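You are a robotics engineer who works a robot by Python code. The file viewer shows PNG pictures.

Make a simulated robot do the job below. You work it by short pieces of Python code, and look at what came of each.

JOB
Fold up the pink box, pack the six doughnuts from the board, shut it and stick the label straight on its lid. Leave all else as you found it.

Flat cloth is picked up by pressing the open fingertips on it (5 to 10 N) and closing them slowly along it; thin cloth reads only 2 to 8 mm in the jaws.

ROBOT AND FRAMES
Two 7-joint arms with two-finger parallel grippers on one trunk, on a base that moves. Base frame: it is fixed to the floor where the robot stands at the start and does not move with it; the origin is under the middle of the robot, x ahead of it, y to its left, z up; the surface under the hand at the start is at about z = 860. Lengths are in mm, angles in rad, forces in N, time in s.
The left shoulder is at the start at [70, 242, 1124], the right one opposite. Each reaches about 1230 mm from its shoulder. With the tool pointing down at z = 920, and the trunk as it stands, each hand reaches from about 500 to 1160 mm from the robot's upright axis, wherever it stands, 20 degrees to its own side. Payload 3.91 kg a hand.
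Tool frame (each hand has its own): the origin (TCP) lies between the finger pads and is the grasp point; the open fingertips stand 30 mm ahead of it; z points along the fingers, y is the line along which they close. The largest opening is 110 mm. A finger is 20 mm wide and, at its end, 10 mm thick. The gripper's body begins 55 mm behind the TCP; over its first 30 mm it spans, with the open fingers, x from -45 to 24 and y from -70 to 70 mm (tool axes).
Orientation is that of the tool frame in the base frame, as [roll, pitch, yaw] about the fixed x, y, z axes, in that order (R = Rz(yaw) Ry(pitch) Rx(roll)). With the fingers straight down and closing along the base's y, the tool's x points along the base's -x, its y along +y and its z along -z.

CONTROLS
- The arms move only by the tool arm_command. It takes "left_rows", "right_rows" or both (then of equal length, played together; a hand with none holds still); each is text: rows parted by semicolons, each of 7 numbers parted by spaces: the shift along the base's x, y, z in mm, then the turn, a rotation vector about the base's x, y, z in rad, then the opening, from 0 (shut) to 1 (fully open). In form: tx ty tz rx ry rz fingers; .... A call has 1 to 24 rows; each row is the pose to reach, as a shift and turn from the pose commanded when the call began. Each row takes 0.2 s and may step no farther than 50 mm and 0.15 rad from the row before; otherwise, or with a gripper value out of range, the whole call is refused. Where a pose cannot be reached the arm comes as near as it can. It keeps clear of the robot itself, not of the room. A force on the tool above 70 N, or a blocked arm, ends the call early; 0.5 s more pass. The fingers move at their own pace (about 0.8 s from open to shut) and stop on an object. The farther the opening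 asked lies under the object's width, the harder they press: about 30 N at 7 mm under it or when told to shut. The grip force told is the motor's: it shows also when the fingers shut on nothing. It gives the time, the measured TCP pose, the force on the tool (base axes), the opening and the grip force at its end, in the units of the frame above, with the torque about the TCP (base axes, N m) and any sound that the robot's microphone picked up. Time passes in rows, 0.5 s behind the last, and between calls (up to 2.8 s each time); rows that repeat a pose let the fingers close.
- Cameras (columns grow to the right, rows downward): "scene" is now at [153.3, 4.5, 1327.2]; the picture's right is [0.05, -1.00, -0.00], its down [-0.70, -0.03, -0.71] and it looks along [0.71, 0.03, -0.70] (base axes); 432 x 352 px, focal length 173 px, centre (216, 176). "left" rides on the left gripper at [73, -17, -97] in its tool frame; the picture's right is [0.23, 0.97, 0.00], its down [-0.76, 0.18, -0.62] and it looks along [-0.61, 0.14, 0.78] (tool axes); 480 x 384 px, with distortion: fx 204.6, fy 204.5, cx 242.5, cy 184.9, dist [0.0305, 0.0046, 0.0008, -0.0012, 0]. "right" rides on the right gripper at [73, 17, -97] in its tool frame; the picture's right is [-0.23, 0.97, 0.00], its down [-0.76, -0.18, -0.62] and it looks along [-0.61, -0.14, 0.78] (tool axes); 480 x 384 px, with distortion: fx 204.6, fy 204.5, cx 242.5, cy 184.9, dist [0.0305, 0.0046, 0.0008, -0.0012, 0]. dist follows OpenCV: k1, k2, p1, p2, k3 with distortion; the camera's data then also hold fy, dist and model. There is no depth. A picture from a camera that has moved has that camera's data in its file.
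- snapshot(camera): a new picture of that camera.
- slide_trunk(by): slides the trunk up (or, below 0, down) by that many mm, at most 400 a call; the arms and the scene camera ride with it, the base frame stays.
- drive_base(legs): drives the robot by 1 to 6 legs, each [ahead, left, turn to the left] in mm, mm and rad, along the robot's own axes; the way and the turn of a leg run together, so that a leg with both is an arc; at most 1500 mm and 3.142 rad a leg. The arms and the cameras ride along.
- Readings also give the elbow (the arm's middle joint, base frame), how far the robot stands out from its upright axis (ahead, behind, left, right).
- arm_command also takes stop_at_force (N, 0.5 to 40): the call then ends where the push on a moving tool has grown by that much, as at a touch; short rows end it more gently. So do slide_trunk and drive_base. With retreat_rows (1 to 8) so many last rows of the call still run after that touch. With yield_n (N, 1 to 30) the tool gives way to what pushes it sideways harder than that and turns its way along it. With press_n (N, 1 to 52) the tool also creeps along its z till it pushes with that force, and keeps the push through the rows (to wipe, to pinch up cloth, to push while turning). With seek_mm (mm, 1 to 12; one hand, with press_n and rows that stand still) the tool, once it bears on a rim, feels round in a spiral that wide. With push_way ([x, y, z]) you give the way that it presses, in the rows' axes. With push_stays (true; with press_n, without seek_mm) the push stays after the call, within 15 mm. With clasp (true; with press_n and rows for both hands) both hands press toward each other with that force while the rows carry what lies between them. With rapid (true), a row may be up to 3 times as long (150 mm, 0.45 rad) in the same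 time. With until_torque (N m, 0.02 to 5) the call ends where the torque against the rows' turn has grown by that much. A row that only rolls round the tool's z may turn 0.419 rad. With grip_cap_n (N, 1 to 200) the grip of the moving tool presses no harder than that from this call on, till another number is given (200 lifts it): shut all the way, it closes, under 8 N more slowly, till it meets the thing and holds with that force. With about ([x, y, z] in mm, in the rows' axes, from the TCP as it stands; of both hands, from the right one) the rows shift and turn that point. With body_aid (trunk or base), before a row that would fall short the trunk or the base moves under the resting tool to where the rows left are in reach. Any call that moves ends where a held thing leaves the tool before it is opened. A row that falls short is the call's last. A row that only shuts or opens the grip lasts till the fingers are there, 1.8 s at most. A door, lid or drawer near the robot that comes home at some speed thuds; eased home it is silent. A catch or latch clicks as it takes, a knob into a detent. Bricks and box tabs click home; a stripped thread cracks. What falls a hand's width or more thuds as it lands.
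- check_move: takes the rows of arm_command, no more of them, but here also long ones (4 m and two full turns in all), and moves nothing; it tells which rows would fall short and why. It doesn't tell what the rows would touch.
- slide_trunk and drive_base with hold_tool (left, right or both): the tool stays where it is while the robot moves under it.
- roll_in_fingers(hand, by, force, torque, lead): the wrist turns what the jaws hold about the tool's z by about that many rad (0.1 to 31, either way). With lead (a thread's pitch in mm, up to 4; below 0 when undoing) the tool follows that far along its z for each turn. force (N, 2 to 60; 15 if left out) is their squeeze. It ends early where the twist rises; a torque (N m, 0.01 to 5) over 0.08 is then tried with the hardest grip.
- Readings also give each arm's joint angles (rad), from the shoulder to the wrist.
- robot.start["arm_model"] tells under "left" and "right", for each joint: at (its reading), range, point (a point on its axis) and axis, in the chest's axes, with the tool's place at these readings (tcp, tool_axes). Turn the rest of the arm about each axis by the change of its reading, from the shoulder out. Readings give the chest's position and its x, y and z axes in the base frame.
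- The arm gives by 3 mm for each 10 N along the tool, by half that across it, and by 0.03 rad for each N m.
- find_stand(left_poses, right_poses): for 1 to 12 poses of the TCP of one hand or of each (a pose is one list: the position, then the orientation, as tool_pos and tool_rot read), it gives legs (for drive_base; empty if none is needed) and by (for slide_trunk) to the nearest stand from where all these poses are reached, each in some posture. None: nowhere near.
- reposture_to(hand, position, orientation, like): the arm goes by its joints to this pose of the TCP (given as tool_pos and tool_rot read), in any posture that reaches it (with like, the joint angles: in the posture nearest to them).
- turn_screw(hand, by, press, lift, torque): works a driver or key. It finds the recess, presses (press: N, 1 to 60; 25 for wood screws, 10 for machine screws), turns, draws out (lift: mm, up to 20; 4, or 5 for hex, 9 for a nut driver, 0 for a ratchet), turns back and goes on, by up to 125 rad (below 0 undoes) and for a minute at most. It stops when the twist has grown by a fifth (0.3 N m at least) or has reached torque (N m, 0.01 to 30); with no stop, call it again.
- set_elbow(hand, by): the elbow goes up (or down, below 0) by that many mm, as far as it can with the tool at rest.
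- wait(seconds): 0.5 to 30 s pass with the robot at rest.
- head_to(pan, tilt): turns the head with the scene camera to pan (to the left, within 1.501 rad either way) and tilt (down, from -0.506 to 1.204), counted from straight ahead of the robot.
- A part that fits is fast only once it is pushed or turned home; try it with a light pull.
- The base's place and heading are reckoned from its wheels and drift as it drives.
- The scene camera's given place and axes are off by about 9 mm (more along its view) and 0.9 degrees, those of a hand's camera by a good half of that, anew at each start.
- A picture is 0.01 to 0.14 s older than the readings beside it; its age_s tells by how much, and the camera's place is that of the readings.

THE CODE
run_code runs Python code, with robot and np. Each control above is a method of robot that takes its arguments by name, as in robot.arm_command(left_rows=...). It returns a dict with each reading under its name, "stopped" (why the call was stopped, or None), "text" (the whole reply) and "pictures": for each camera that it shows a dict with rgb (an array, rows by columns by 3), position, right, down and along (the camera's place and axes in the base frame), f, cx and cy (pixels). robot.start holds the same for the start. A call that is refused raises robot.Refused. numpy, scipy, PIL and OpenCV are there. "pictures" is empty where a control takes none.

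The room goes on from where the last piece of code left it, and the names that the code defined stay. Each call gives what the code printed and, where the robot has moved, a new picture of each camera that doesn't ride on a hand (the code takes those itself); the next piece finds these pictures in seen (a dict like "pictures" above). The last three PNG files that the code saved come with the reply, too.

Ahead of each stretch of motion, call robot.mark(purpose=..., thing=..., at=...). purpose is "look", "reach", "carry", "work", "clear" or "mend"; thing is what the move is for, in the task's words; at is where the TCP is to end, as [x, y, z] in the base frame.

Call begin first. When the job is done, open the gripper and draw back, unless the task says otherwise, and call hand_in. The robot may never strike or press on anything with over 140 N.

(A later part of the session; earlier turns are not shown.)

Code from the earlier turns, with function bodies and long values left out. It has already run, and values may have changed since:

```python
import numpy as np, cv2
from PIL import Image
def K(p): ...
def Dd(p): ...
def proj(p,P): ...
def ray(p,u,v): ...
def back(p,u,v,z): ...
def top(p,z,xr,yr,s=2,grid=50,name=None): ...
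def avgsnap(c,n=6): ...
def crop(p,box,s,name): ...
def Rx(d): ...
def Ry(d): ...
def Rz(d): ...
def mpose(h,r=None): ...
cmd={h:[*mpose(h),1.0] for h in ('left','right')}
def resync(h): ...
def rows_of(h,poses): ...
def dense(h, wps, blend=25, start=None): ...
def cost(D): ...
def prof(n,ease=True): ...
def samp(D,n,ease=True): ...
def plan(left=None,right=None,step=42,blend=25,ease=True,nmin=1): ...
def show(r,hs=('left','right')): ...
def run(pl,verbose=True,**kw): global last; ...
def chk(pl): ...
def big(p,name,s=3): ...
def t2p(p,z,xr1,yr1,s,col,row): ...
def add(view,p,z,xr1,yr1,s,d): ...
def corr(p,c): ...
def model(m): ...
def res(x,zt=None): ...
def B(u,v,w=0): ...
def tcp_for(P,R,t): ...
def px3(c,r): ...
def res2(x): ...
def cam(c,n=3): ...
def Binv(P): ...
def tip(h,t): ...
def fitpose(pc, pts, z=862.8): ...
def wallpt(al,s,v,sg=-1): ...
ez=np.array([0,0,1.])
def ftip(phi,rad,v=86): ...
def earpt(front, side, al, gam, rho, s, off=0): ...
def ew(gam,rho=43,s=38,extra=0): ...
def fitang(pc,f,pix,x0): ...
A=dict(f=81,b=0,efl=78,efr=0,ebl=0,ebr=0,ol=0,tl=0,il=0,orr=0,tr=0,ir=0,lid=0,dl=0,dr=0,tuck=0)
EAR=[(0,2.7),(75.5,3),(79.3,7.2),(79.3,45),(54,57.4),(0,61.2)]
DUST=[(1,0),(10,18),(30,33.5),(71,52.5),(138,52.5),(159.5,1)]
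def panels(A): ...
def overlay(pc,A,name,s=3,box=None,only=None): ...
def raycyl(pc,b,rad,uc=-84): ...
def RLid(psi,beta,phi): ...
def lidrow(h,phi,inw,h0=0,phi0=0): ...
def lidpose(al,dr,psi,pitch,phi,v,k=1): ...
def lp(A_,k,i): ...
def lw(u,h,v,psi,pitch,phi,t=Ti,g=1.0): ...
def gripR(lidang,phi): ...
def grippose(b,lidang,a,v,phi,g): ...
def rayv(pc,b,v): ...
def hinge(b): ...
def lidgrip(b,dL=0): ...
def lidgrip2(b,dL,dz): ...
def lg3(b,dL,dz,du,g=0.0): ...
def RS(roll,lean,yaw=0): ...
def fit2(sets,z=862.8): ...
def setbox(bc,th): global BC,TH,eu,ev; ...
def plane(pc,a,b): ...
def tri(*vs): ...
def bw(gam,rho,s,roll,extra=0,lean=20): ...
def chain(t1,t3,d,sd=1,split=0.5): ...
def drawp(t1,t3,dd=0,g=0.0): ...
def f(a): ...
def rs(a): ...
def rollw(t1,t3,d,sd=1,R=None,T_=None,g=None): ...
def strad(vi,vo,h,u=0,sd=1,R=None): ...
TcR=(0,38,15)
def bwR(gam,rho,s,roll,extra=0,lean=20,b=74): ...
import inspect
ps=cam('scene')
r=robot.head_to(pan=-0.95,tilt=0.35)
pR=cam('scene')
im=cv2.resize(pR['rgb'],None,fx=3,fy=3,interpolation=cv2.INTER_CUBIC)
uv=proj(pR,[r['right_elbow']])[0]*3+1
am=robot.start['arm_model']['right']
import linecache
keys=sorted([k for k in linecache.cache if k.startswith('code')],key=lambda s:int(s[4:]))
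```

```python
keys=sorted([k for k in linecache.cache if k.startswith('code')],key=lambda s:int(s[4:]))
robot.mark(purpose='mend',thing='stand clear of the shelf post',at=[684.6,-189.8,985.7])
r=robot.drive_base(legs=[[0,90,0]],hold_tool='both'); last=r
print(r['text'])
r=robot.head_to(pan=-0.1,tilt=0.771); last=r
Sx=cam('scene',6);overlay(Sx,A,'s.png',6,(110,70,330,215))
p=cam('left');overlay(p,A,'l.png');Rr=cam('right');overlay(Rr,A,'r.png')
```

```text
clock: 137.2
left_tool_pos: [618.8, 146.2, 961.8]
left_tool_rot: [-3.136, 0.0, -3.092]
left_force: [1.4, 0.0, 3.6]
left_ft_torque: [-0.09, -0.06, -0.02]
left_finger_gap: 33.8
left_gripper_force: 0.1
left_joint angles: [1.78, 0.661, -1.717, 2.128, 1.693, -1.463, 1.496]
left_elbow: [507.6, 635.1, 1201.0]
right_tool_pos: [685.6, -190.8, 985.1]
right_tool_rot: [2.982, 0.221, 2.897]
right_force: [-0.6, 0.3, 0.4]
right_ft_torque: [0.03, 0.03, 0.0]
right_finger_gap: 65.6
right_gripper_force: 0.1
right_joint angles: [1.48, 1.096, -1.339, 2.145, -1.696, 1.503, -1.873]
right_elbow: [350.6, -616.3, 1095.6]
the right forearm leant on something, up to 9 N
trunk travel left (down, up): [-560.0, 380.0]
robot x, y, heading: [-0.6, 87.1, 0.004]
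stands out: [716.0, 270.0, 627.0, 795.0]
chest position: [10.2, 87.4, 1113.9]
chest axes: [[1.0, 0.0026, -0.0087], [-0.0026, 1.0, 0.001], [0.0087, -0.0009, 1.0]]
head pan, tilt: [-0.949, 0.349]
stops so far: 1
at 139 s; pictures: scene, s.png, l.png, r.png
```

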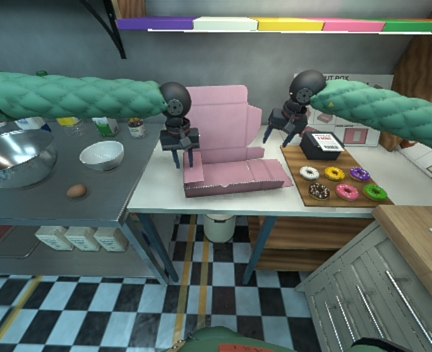

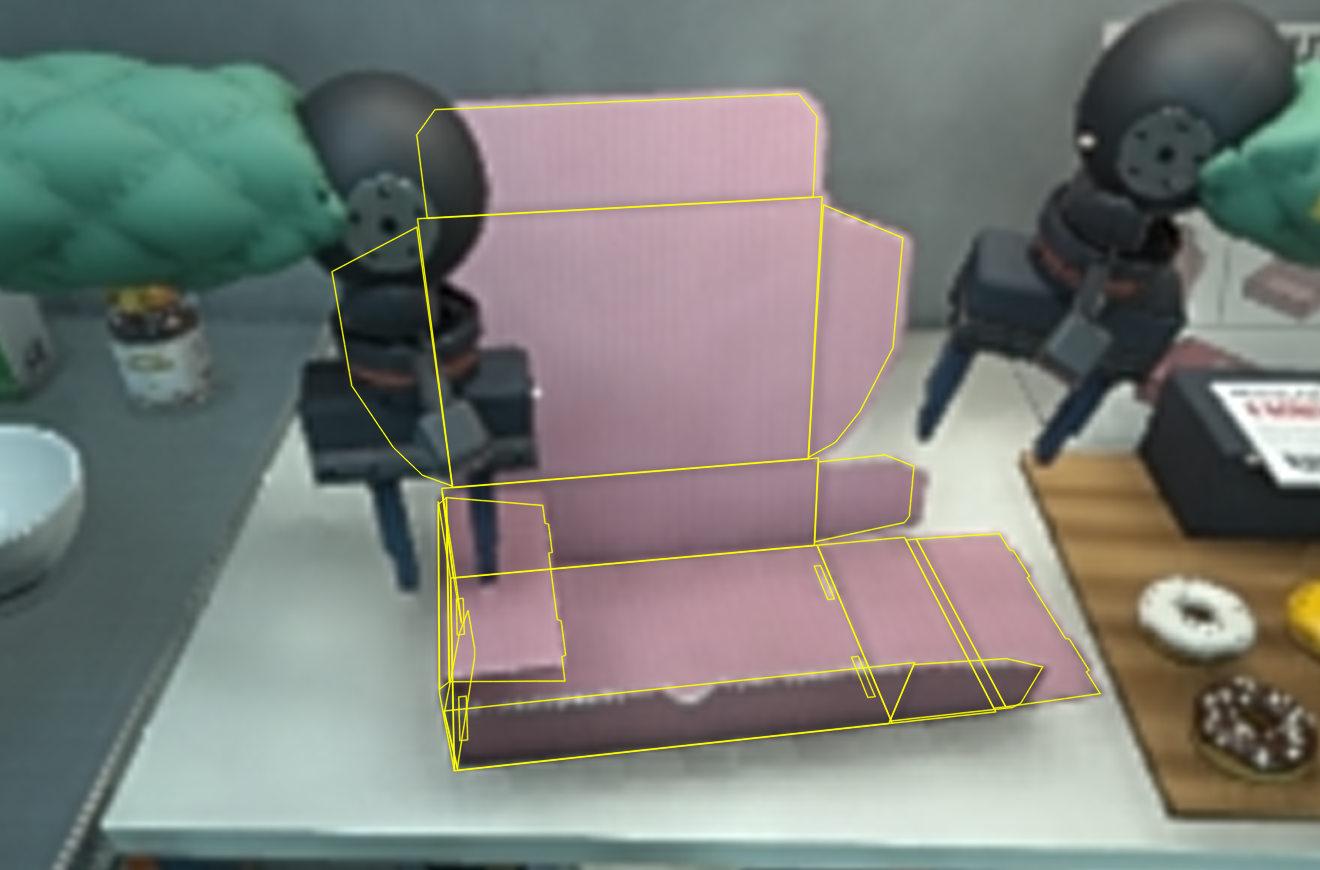

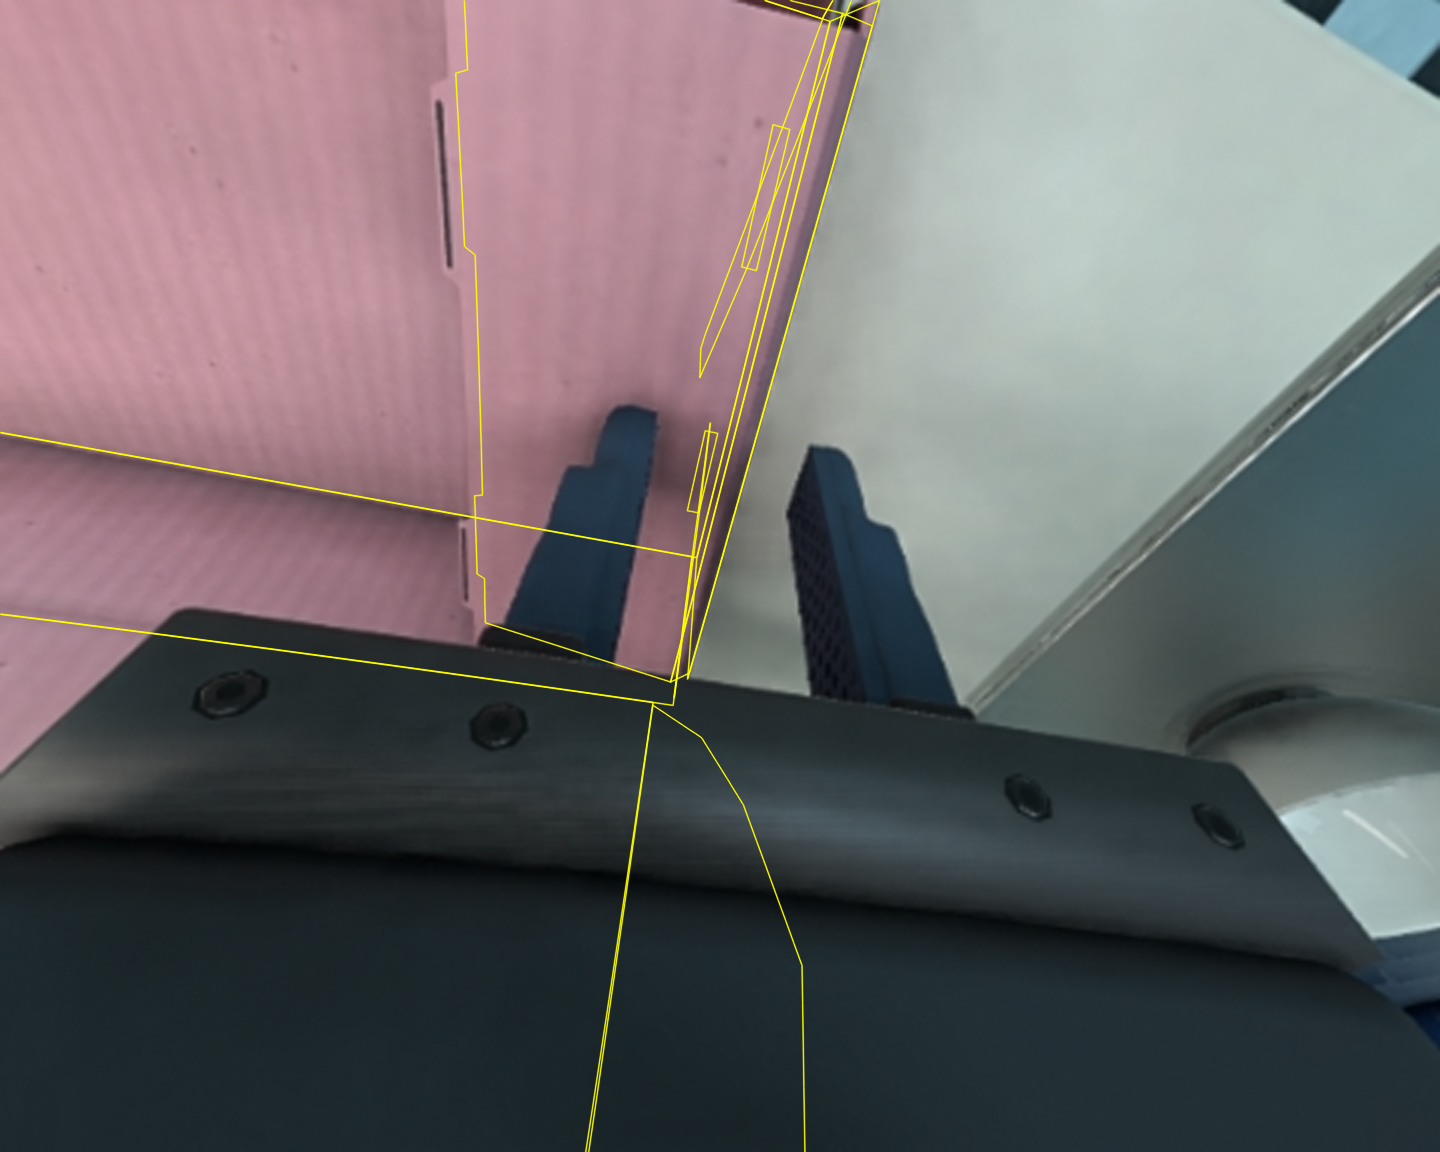

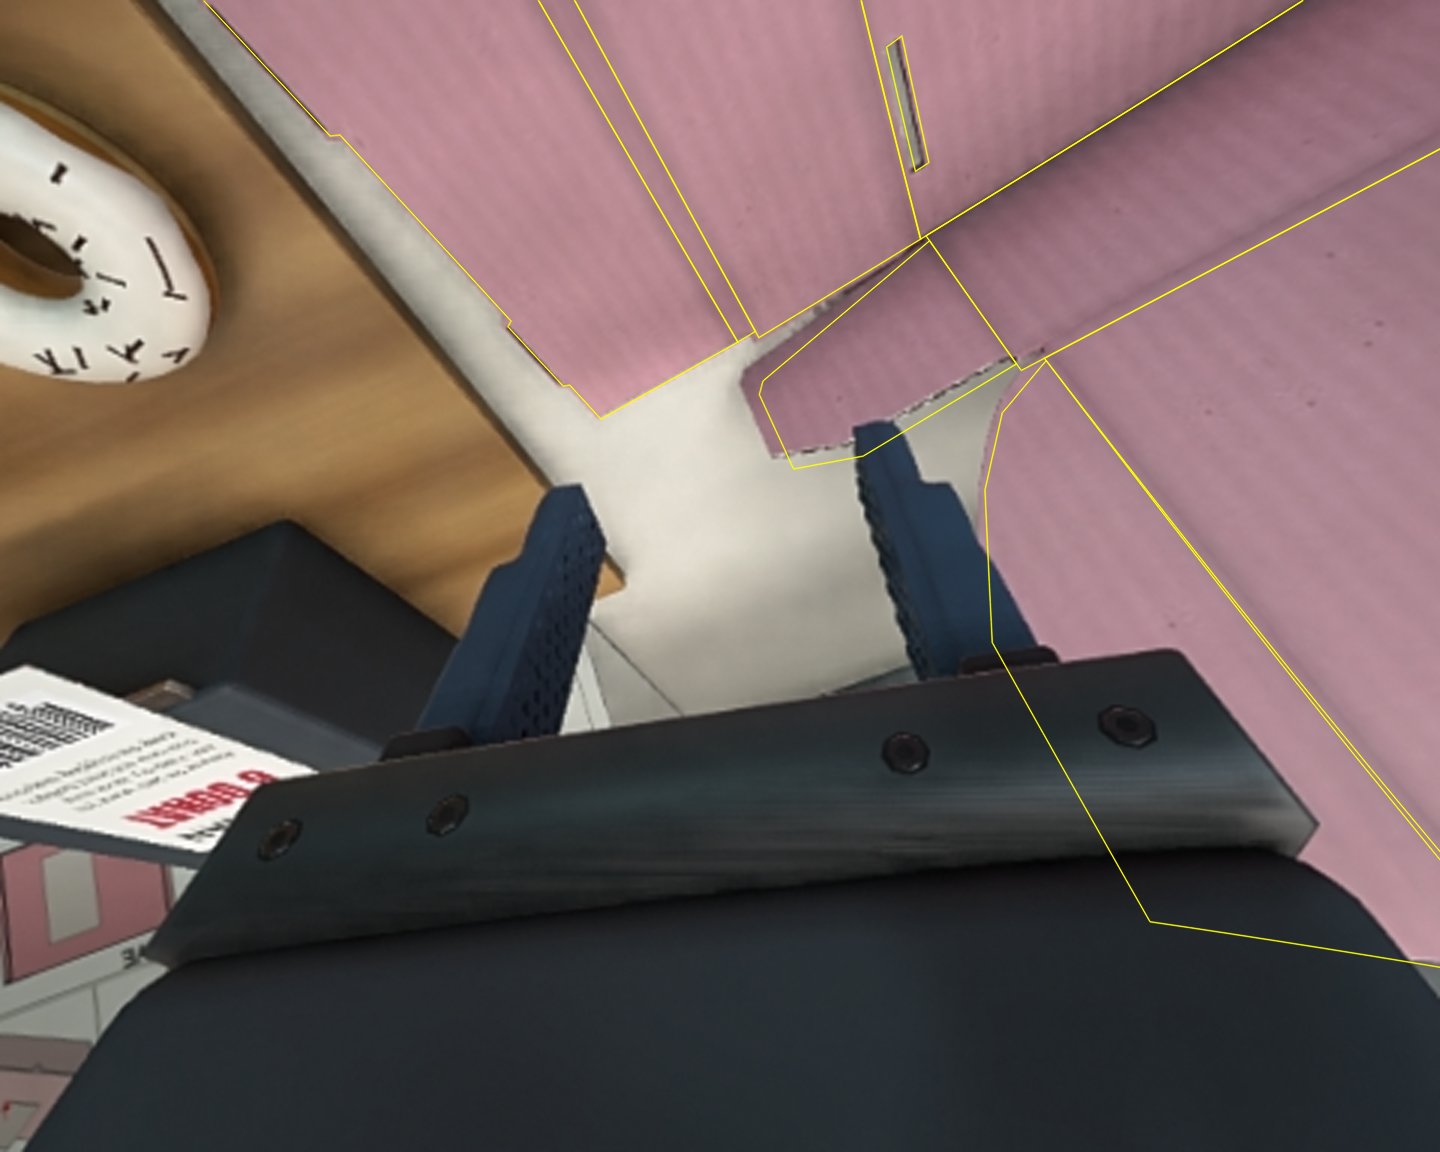

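```python
resync('left');resync('right');cmd['left'][2]=0.31;cmd['right'][2]=0.6
def bwR(gam,rho,s,roll,extra=0,lean=20,b=76):
    g=np.radians(gam);R=RS(-roll,lean)
    return (tcp_for(B(*earpt(-1,-1,b,gam,rho,s,5*abs(np.sin(g))+10.6*abs(np.cos(g))+2+extra)),R,TcR),R,0.6)
print('dispenser',back(pR if isinstance(pR,dict) else ps,*px3(417,738),876),back(pR,*px3(380,700),876))
w=[(B(85,-240,122),RS(-15,18,-3),0.6),bwR(-14,72,96,15,14),bwR(-14,70,72,15,12),bwR(-12,66,50,15,8)]
for q in w: print(Binv(q[0]+q[1]@np.array([0,38,30])),Binv(q[0]+q[1]@np.array([0,-38,30])))
pl=plan(right=w,step=34,blend=14)
pL,RLc,gL=cmd['left'];n=len(pl['right'])
pl['left']=[(pL-ez*6.5*min(1,(i+1)/4),RLc,gL) for i in range(n)]
chk(pl)
robot.mark(purpose='reach',thing='pink box back right ear',at=list(w[-1][0]))
r=run(pl);print(Binv(tip('right',(0,38,30))),r['right_elbow'],Binv(mpose('left')[0]))
A.update(b=76,ebr=-10)
Rr=cam('right');overlay(Rr,A,'r.png');p=cam('left');overlay(p,A,'l.png')
```

```text
dispenser [ 691.44 -358.72  876.  ] [ 805.64 -370.4   876.  ]
[  93.23 -195.9   103.79] [  95.46 -269.53   85.09]
[ 154.97 -185.33   68.87] [ 161.69 -258.74   50.38]
[ 146.81 -183.87   46.16] [ 153.54 -257.28   27.68]
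[ 134.68 -182.22   26.51] [ 141.41 -255.63    8.03]
8 rows: every row is in reach
right pos [765.2, -193.7, 907.7] rot [2.878, 0.348, -3.093] F [-0.5, 0.4, 0.5] T [-0.03, 0.0, -0.02] gap 65.6 gf 0.1 q [1.353, 1.075, -1.353, 1.984, -1.744, 1.206, -2.325]
left pos [618.9, 144.4, 958.2] rot [-3.132, 0.0, -3.092] F [0.4, 0.0, 8.3] T [-0.2, 0.03, 0.0] gap 34.2 gf 0.2 q [1.775, 0.665, -1.716, 2.128, 1.691, -1.457, 1.494]
t 141.5 stopped: None | left joints allow a turn about the tool's z of: [4.363, -1.571] / right joints allow a turn about the tool's z of: [5.411, -0.524] / stops so far: 1
[ 135.61 -179.71   26.98] [355.0, -612.8, 1058.3] [  0.04 120.88  95.4 ]
at 142 s; pictures: scene, r.png, l.png
```

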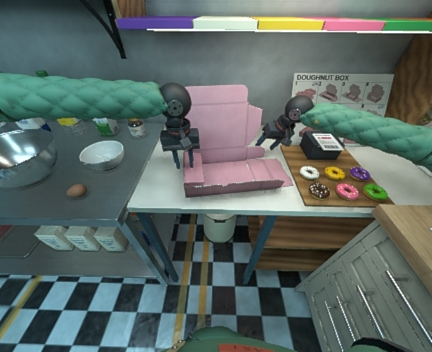

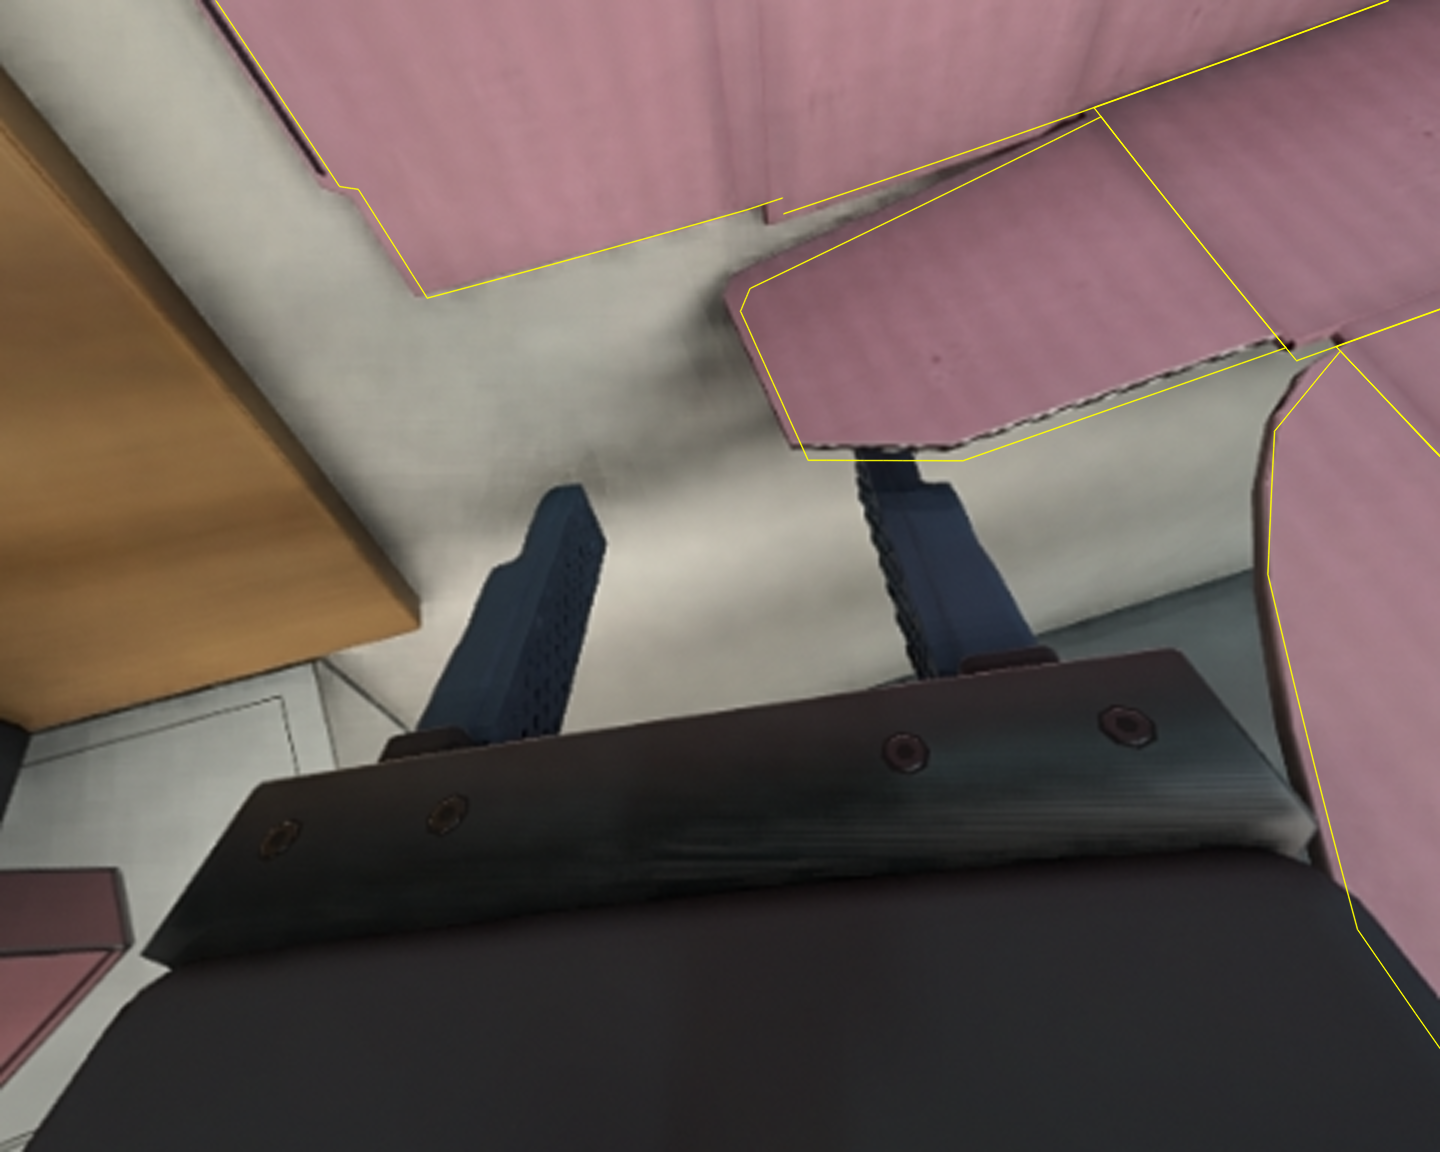

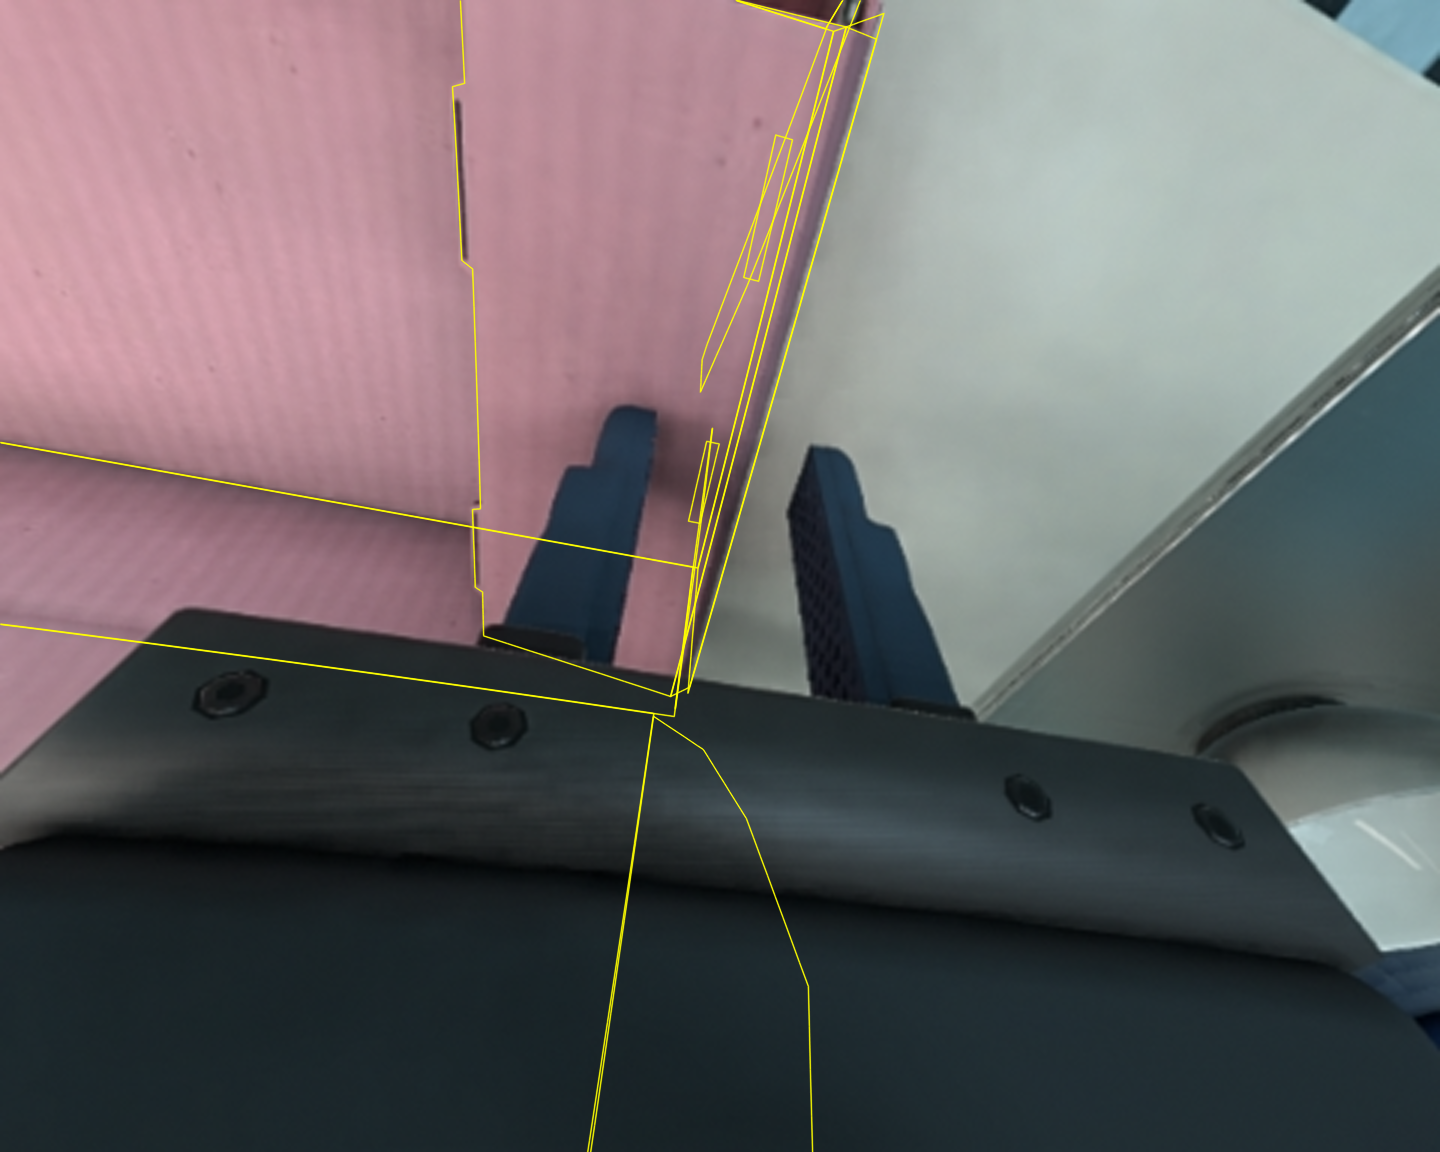

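```python
w=[bwR(5,64,48,15),bwR(25,62,47,13),bwR(45,58,46,10),bwR(65,54,45,7),bwR(85,52,44,4),bwR(105,51,44,2),bwR(125,50,44,0),bwR(143,50,44,0),bwR(161,50,44,0)]
for q in w: print(Binv(q[0]+q[1]@np.array([0,38,30])),Binv(q[0]+q[1]@np.array([0,-38,30])))
pl=plan(right=w,step=22,blend=6);pl['right'].append(pl['right'][-1])
pL,RLc,gL=cmd['left'];n=len(pl['right'])
pl['left']=[(pL-ez*4.0,RLc,gL) for i in range(n)]
chk(pl)
robot.mark(purpose='work',thing='pink box back right ear (fold in)',at=list(w[-1][0]))
r=run(pl);print(Binv(tip('right',(0,38,30))),r['right_elbow'],Binv(mpose('left')[0]))
A.update(ebr=155)
Rr=cam('right');overlay(Rr,A,'r.png');p=cam('left');overlay(p,A,'l.png');Sx=cam('scene',6);overlay(Sx,A,'s.png',7,(150,75,320,205))
```

```text
[ 107.72 -187.01   31.18] [ 114.44 -260.42   12.69]
[  87.01 -184.62   35.2 ] [  92.86 -258.67   19.14]
[  69.33 -173.62   38.44] [  73.84 -248.47   26.04]
[  57.01 -156.97   40.39] [  60.17 -232.41   31.68]
[  50.17 -137.36   41.  ] [  51.98 -213.18   36.02]
[  49.57 -121.52   41.12] [  50.48 -197.48   38.63]
[  53.26 -107.29   40.2 ] [  53.26 -183.29   40.2 ]
[ 60.14 -94.18  38.48] [  60.14 -170.18   38.48]
[ 71.46 -83.17  35.66] [  71.46 -159.17   35.66]
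11 rows: every row is in reach
right pos [692.1, -91.7, 928.2] rot [3.138, 0.347, -3.094] F [-1.0, -0.1, -0.3] T [-0.03, 0.02, 0.03] gap 65.6 gf 0.0 q [1.433, 0.908, -1.41, 2.175, -1.943, 1.531, -1.939]
left pos [618.3, 145.4, 955.2] rot [-3.132, 0.0, -3.092] F [0.1, -0.5, 10.0] T [-0.2, 0.03, -0.08] gap 34.2 gf 0.4 q [1.77, 0.663, -1.719, 2.129, 1.684, -1.456, 1.494]
t 143.9 stopped: None | left joints allow a turn about the tool's z of: [4.363, -1.571] / right joints allow a turn about the tool's z of: [5.236, -1.047] / stops so far: 1
[ 71.46 -80.55  37.32] [432.3, -556.4, 1069.3] [ -0.5  121.91  92.4 ]
at 144 s; pictures: scene, r.png, l.png, s.png
```

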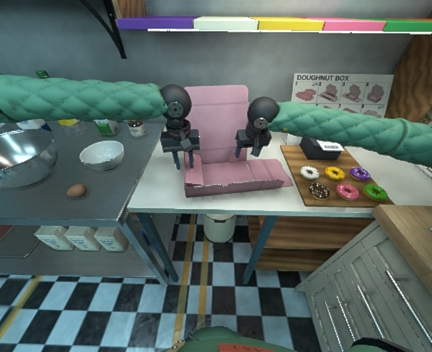

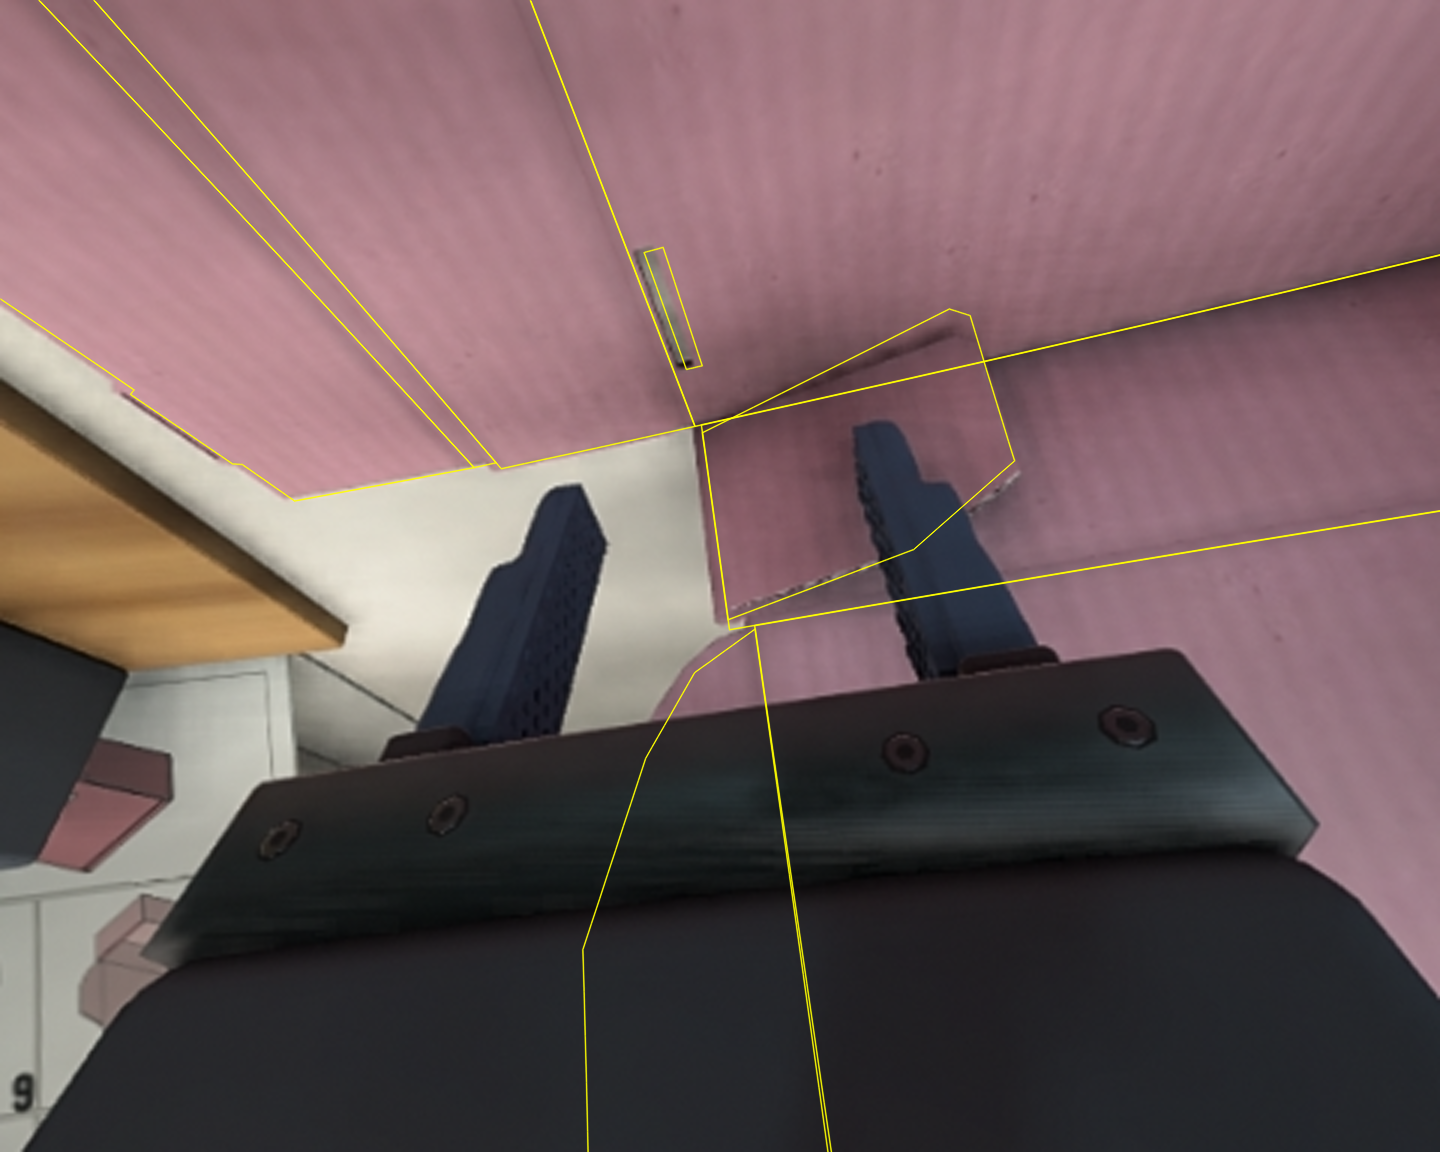

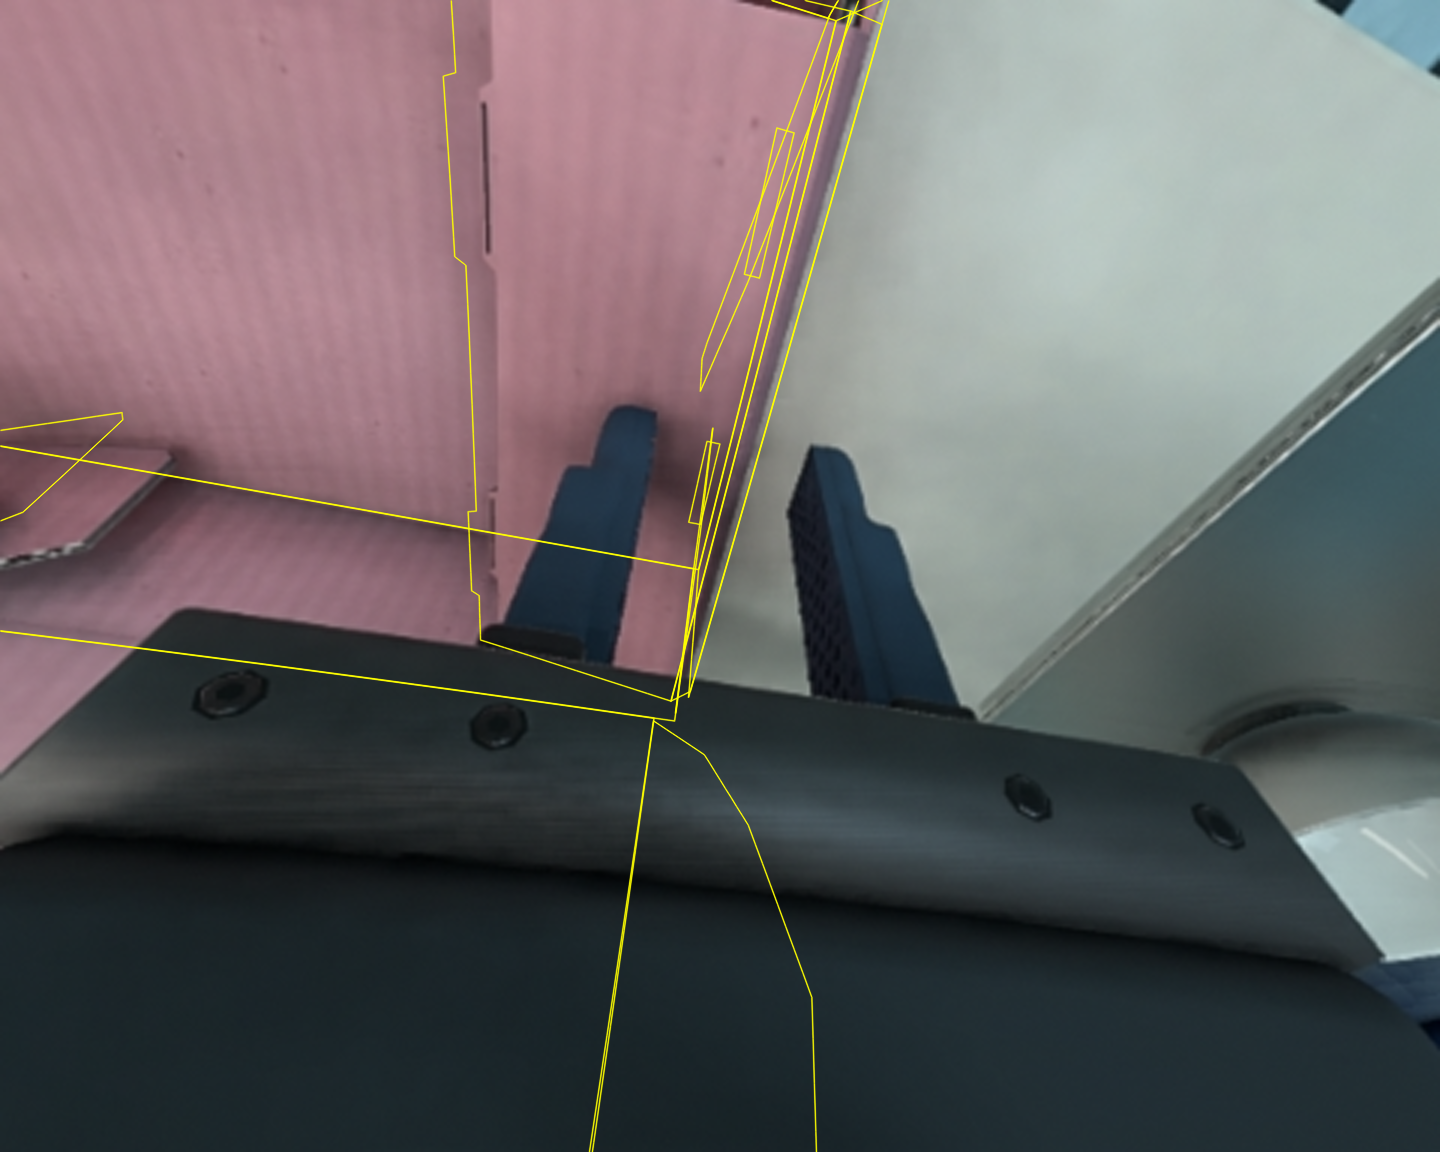

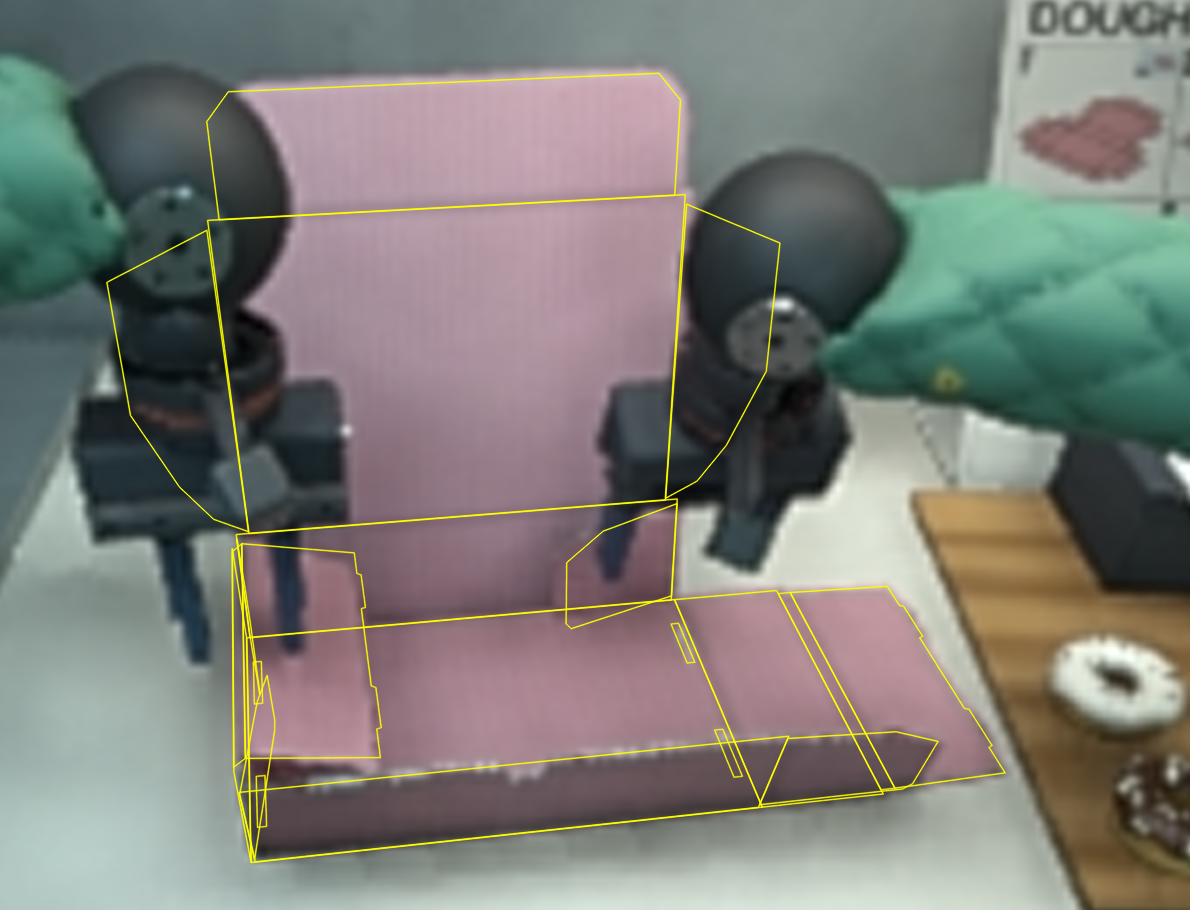

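```python
print(EAR,DUST)
def earg(b,gam,rho,s,g,lean,front=-1,sd=-1,dv=0):
    R=RS(0,lean)
    return (tcp_for(B(*(earpt(front,sd,b,gam,rho,s)+np.array([0,dv,0]))),R,(0,0,18)),R,g)
R_=RS(0,22)
w=[bwR(140,50,54,0),(tcp_for(B(52,-98,80),R_,(0,38,30)),R_,0.6),(tcp_for(B(47,-97,81),R_,(0,38,30)),R_,0.6),earg(77,88,55,38,0.5,24,dv=-2)]
for q in w: print(Binv(q[0]+q[1]@np.array([0,0,30])))
pl=plan(right=w,step=20,blend=4);chk(pl)
robot.mark(purpose='reach',thing='pink box back right ear (hold the back wall upright)',at=list(w[-1][0]))
r=run(pl);print(Binv(tip('right',(0,0,30))),r['right_elbow'],r['left_force'])
A.update(ebr=80,tl=55,il=55)
Rr=cam('right');overlay(Rr,A,'r.png');p=cam('left');overlay(p,A,'l.png');Sx=cam('scene',6);overlay(Sx,A,'s.png',7,(150,75,320,205))
```

```text
[(0, 2.7), (75.5, 3), (79.3, 7.2), (79.3, 45), (54, 57.4), (0, 61.2)] [(1, 0), (10, 18), (30, 33.5), (71, 52.5), (138, 52.5), (159.5, 1)]
[  61.1  -134.27   48.55]
[  52. -136.   80.]
[  47. -135.   81.]
[  43.87 -129.92   38.43]
7 rows: every row is in reach
right pos [664.0, -102.6, 930.5] rot [3.136, 0.417, -3.091] F [-0.1, -0.2, 0.1] T [0.0, -0.01, -0.02] gap 54.7 gf 0.0 q [1.422, 0.962, -1.415, 2.267, -2.018, 1.511, -1.897]
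t 146.2 stopped: None | right joints allow a turn about the tool's z of: [5.236, -1.047] / stops so far: 1
[  44.72 -127.92   40.27] [406.5, -573.5, 1072.5] [-0.6, -0.7, 6.7]
at 146 s; pictures: scene, r.png, l.png, s.png
```

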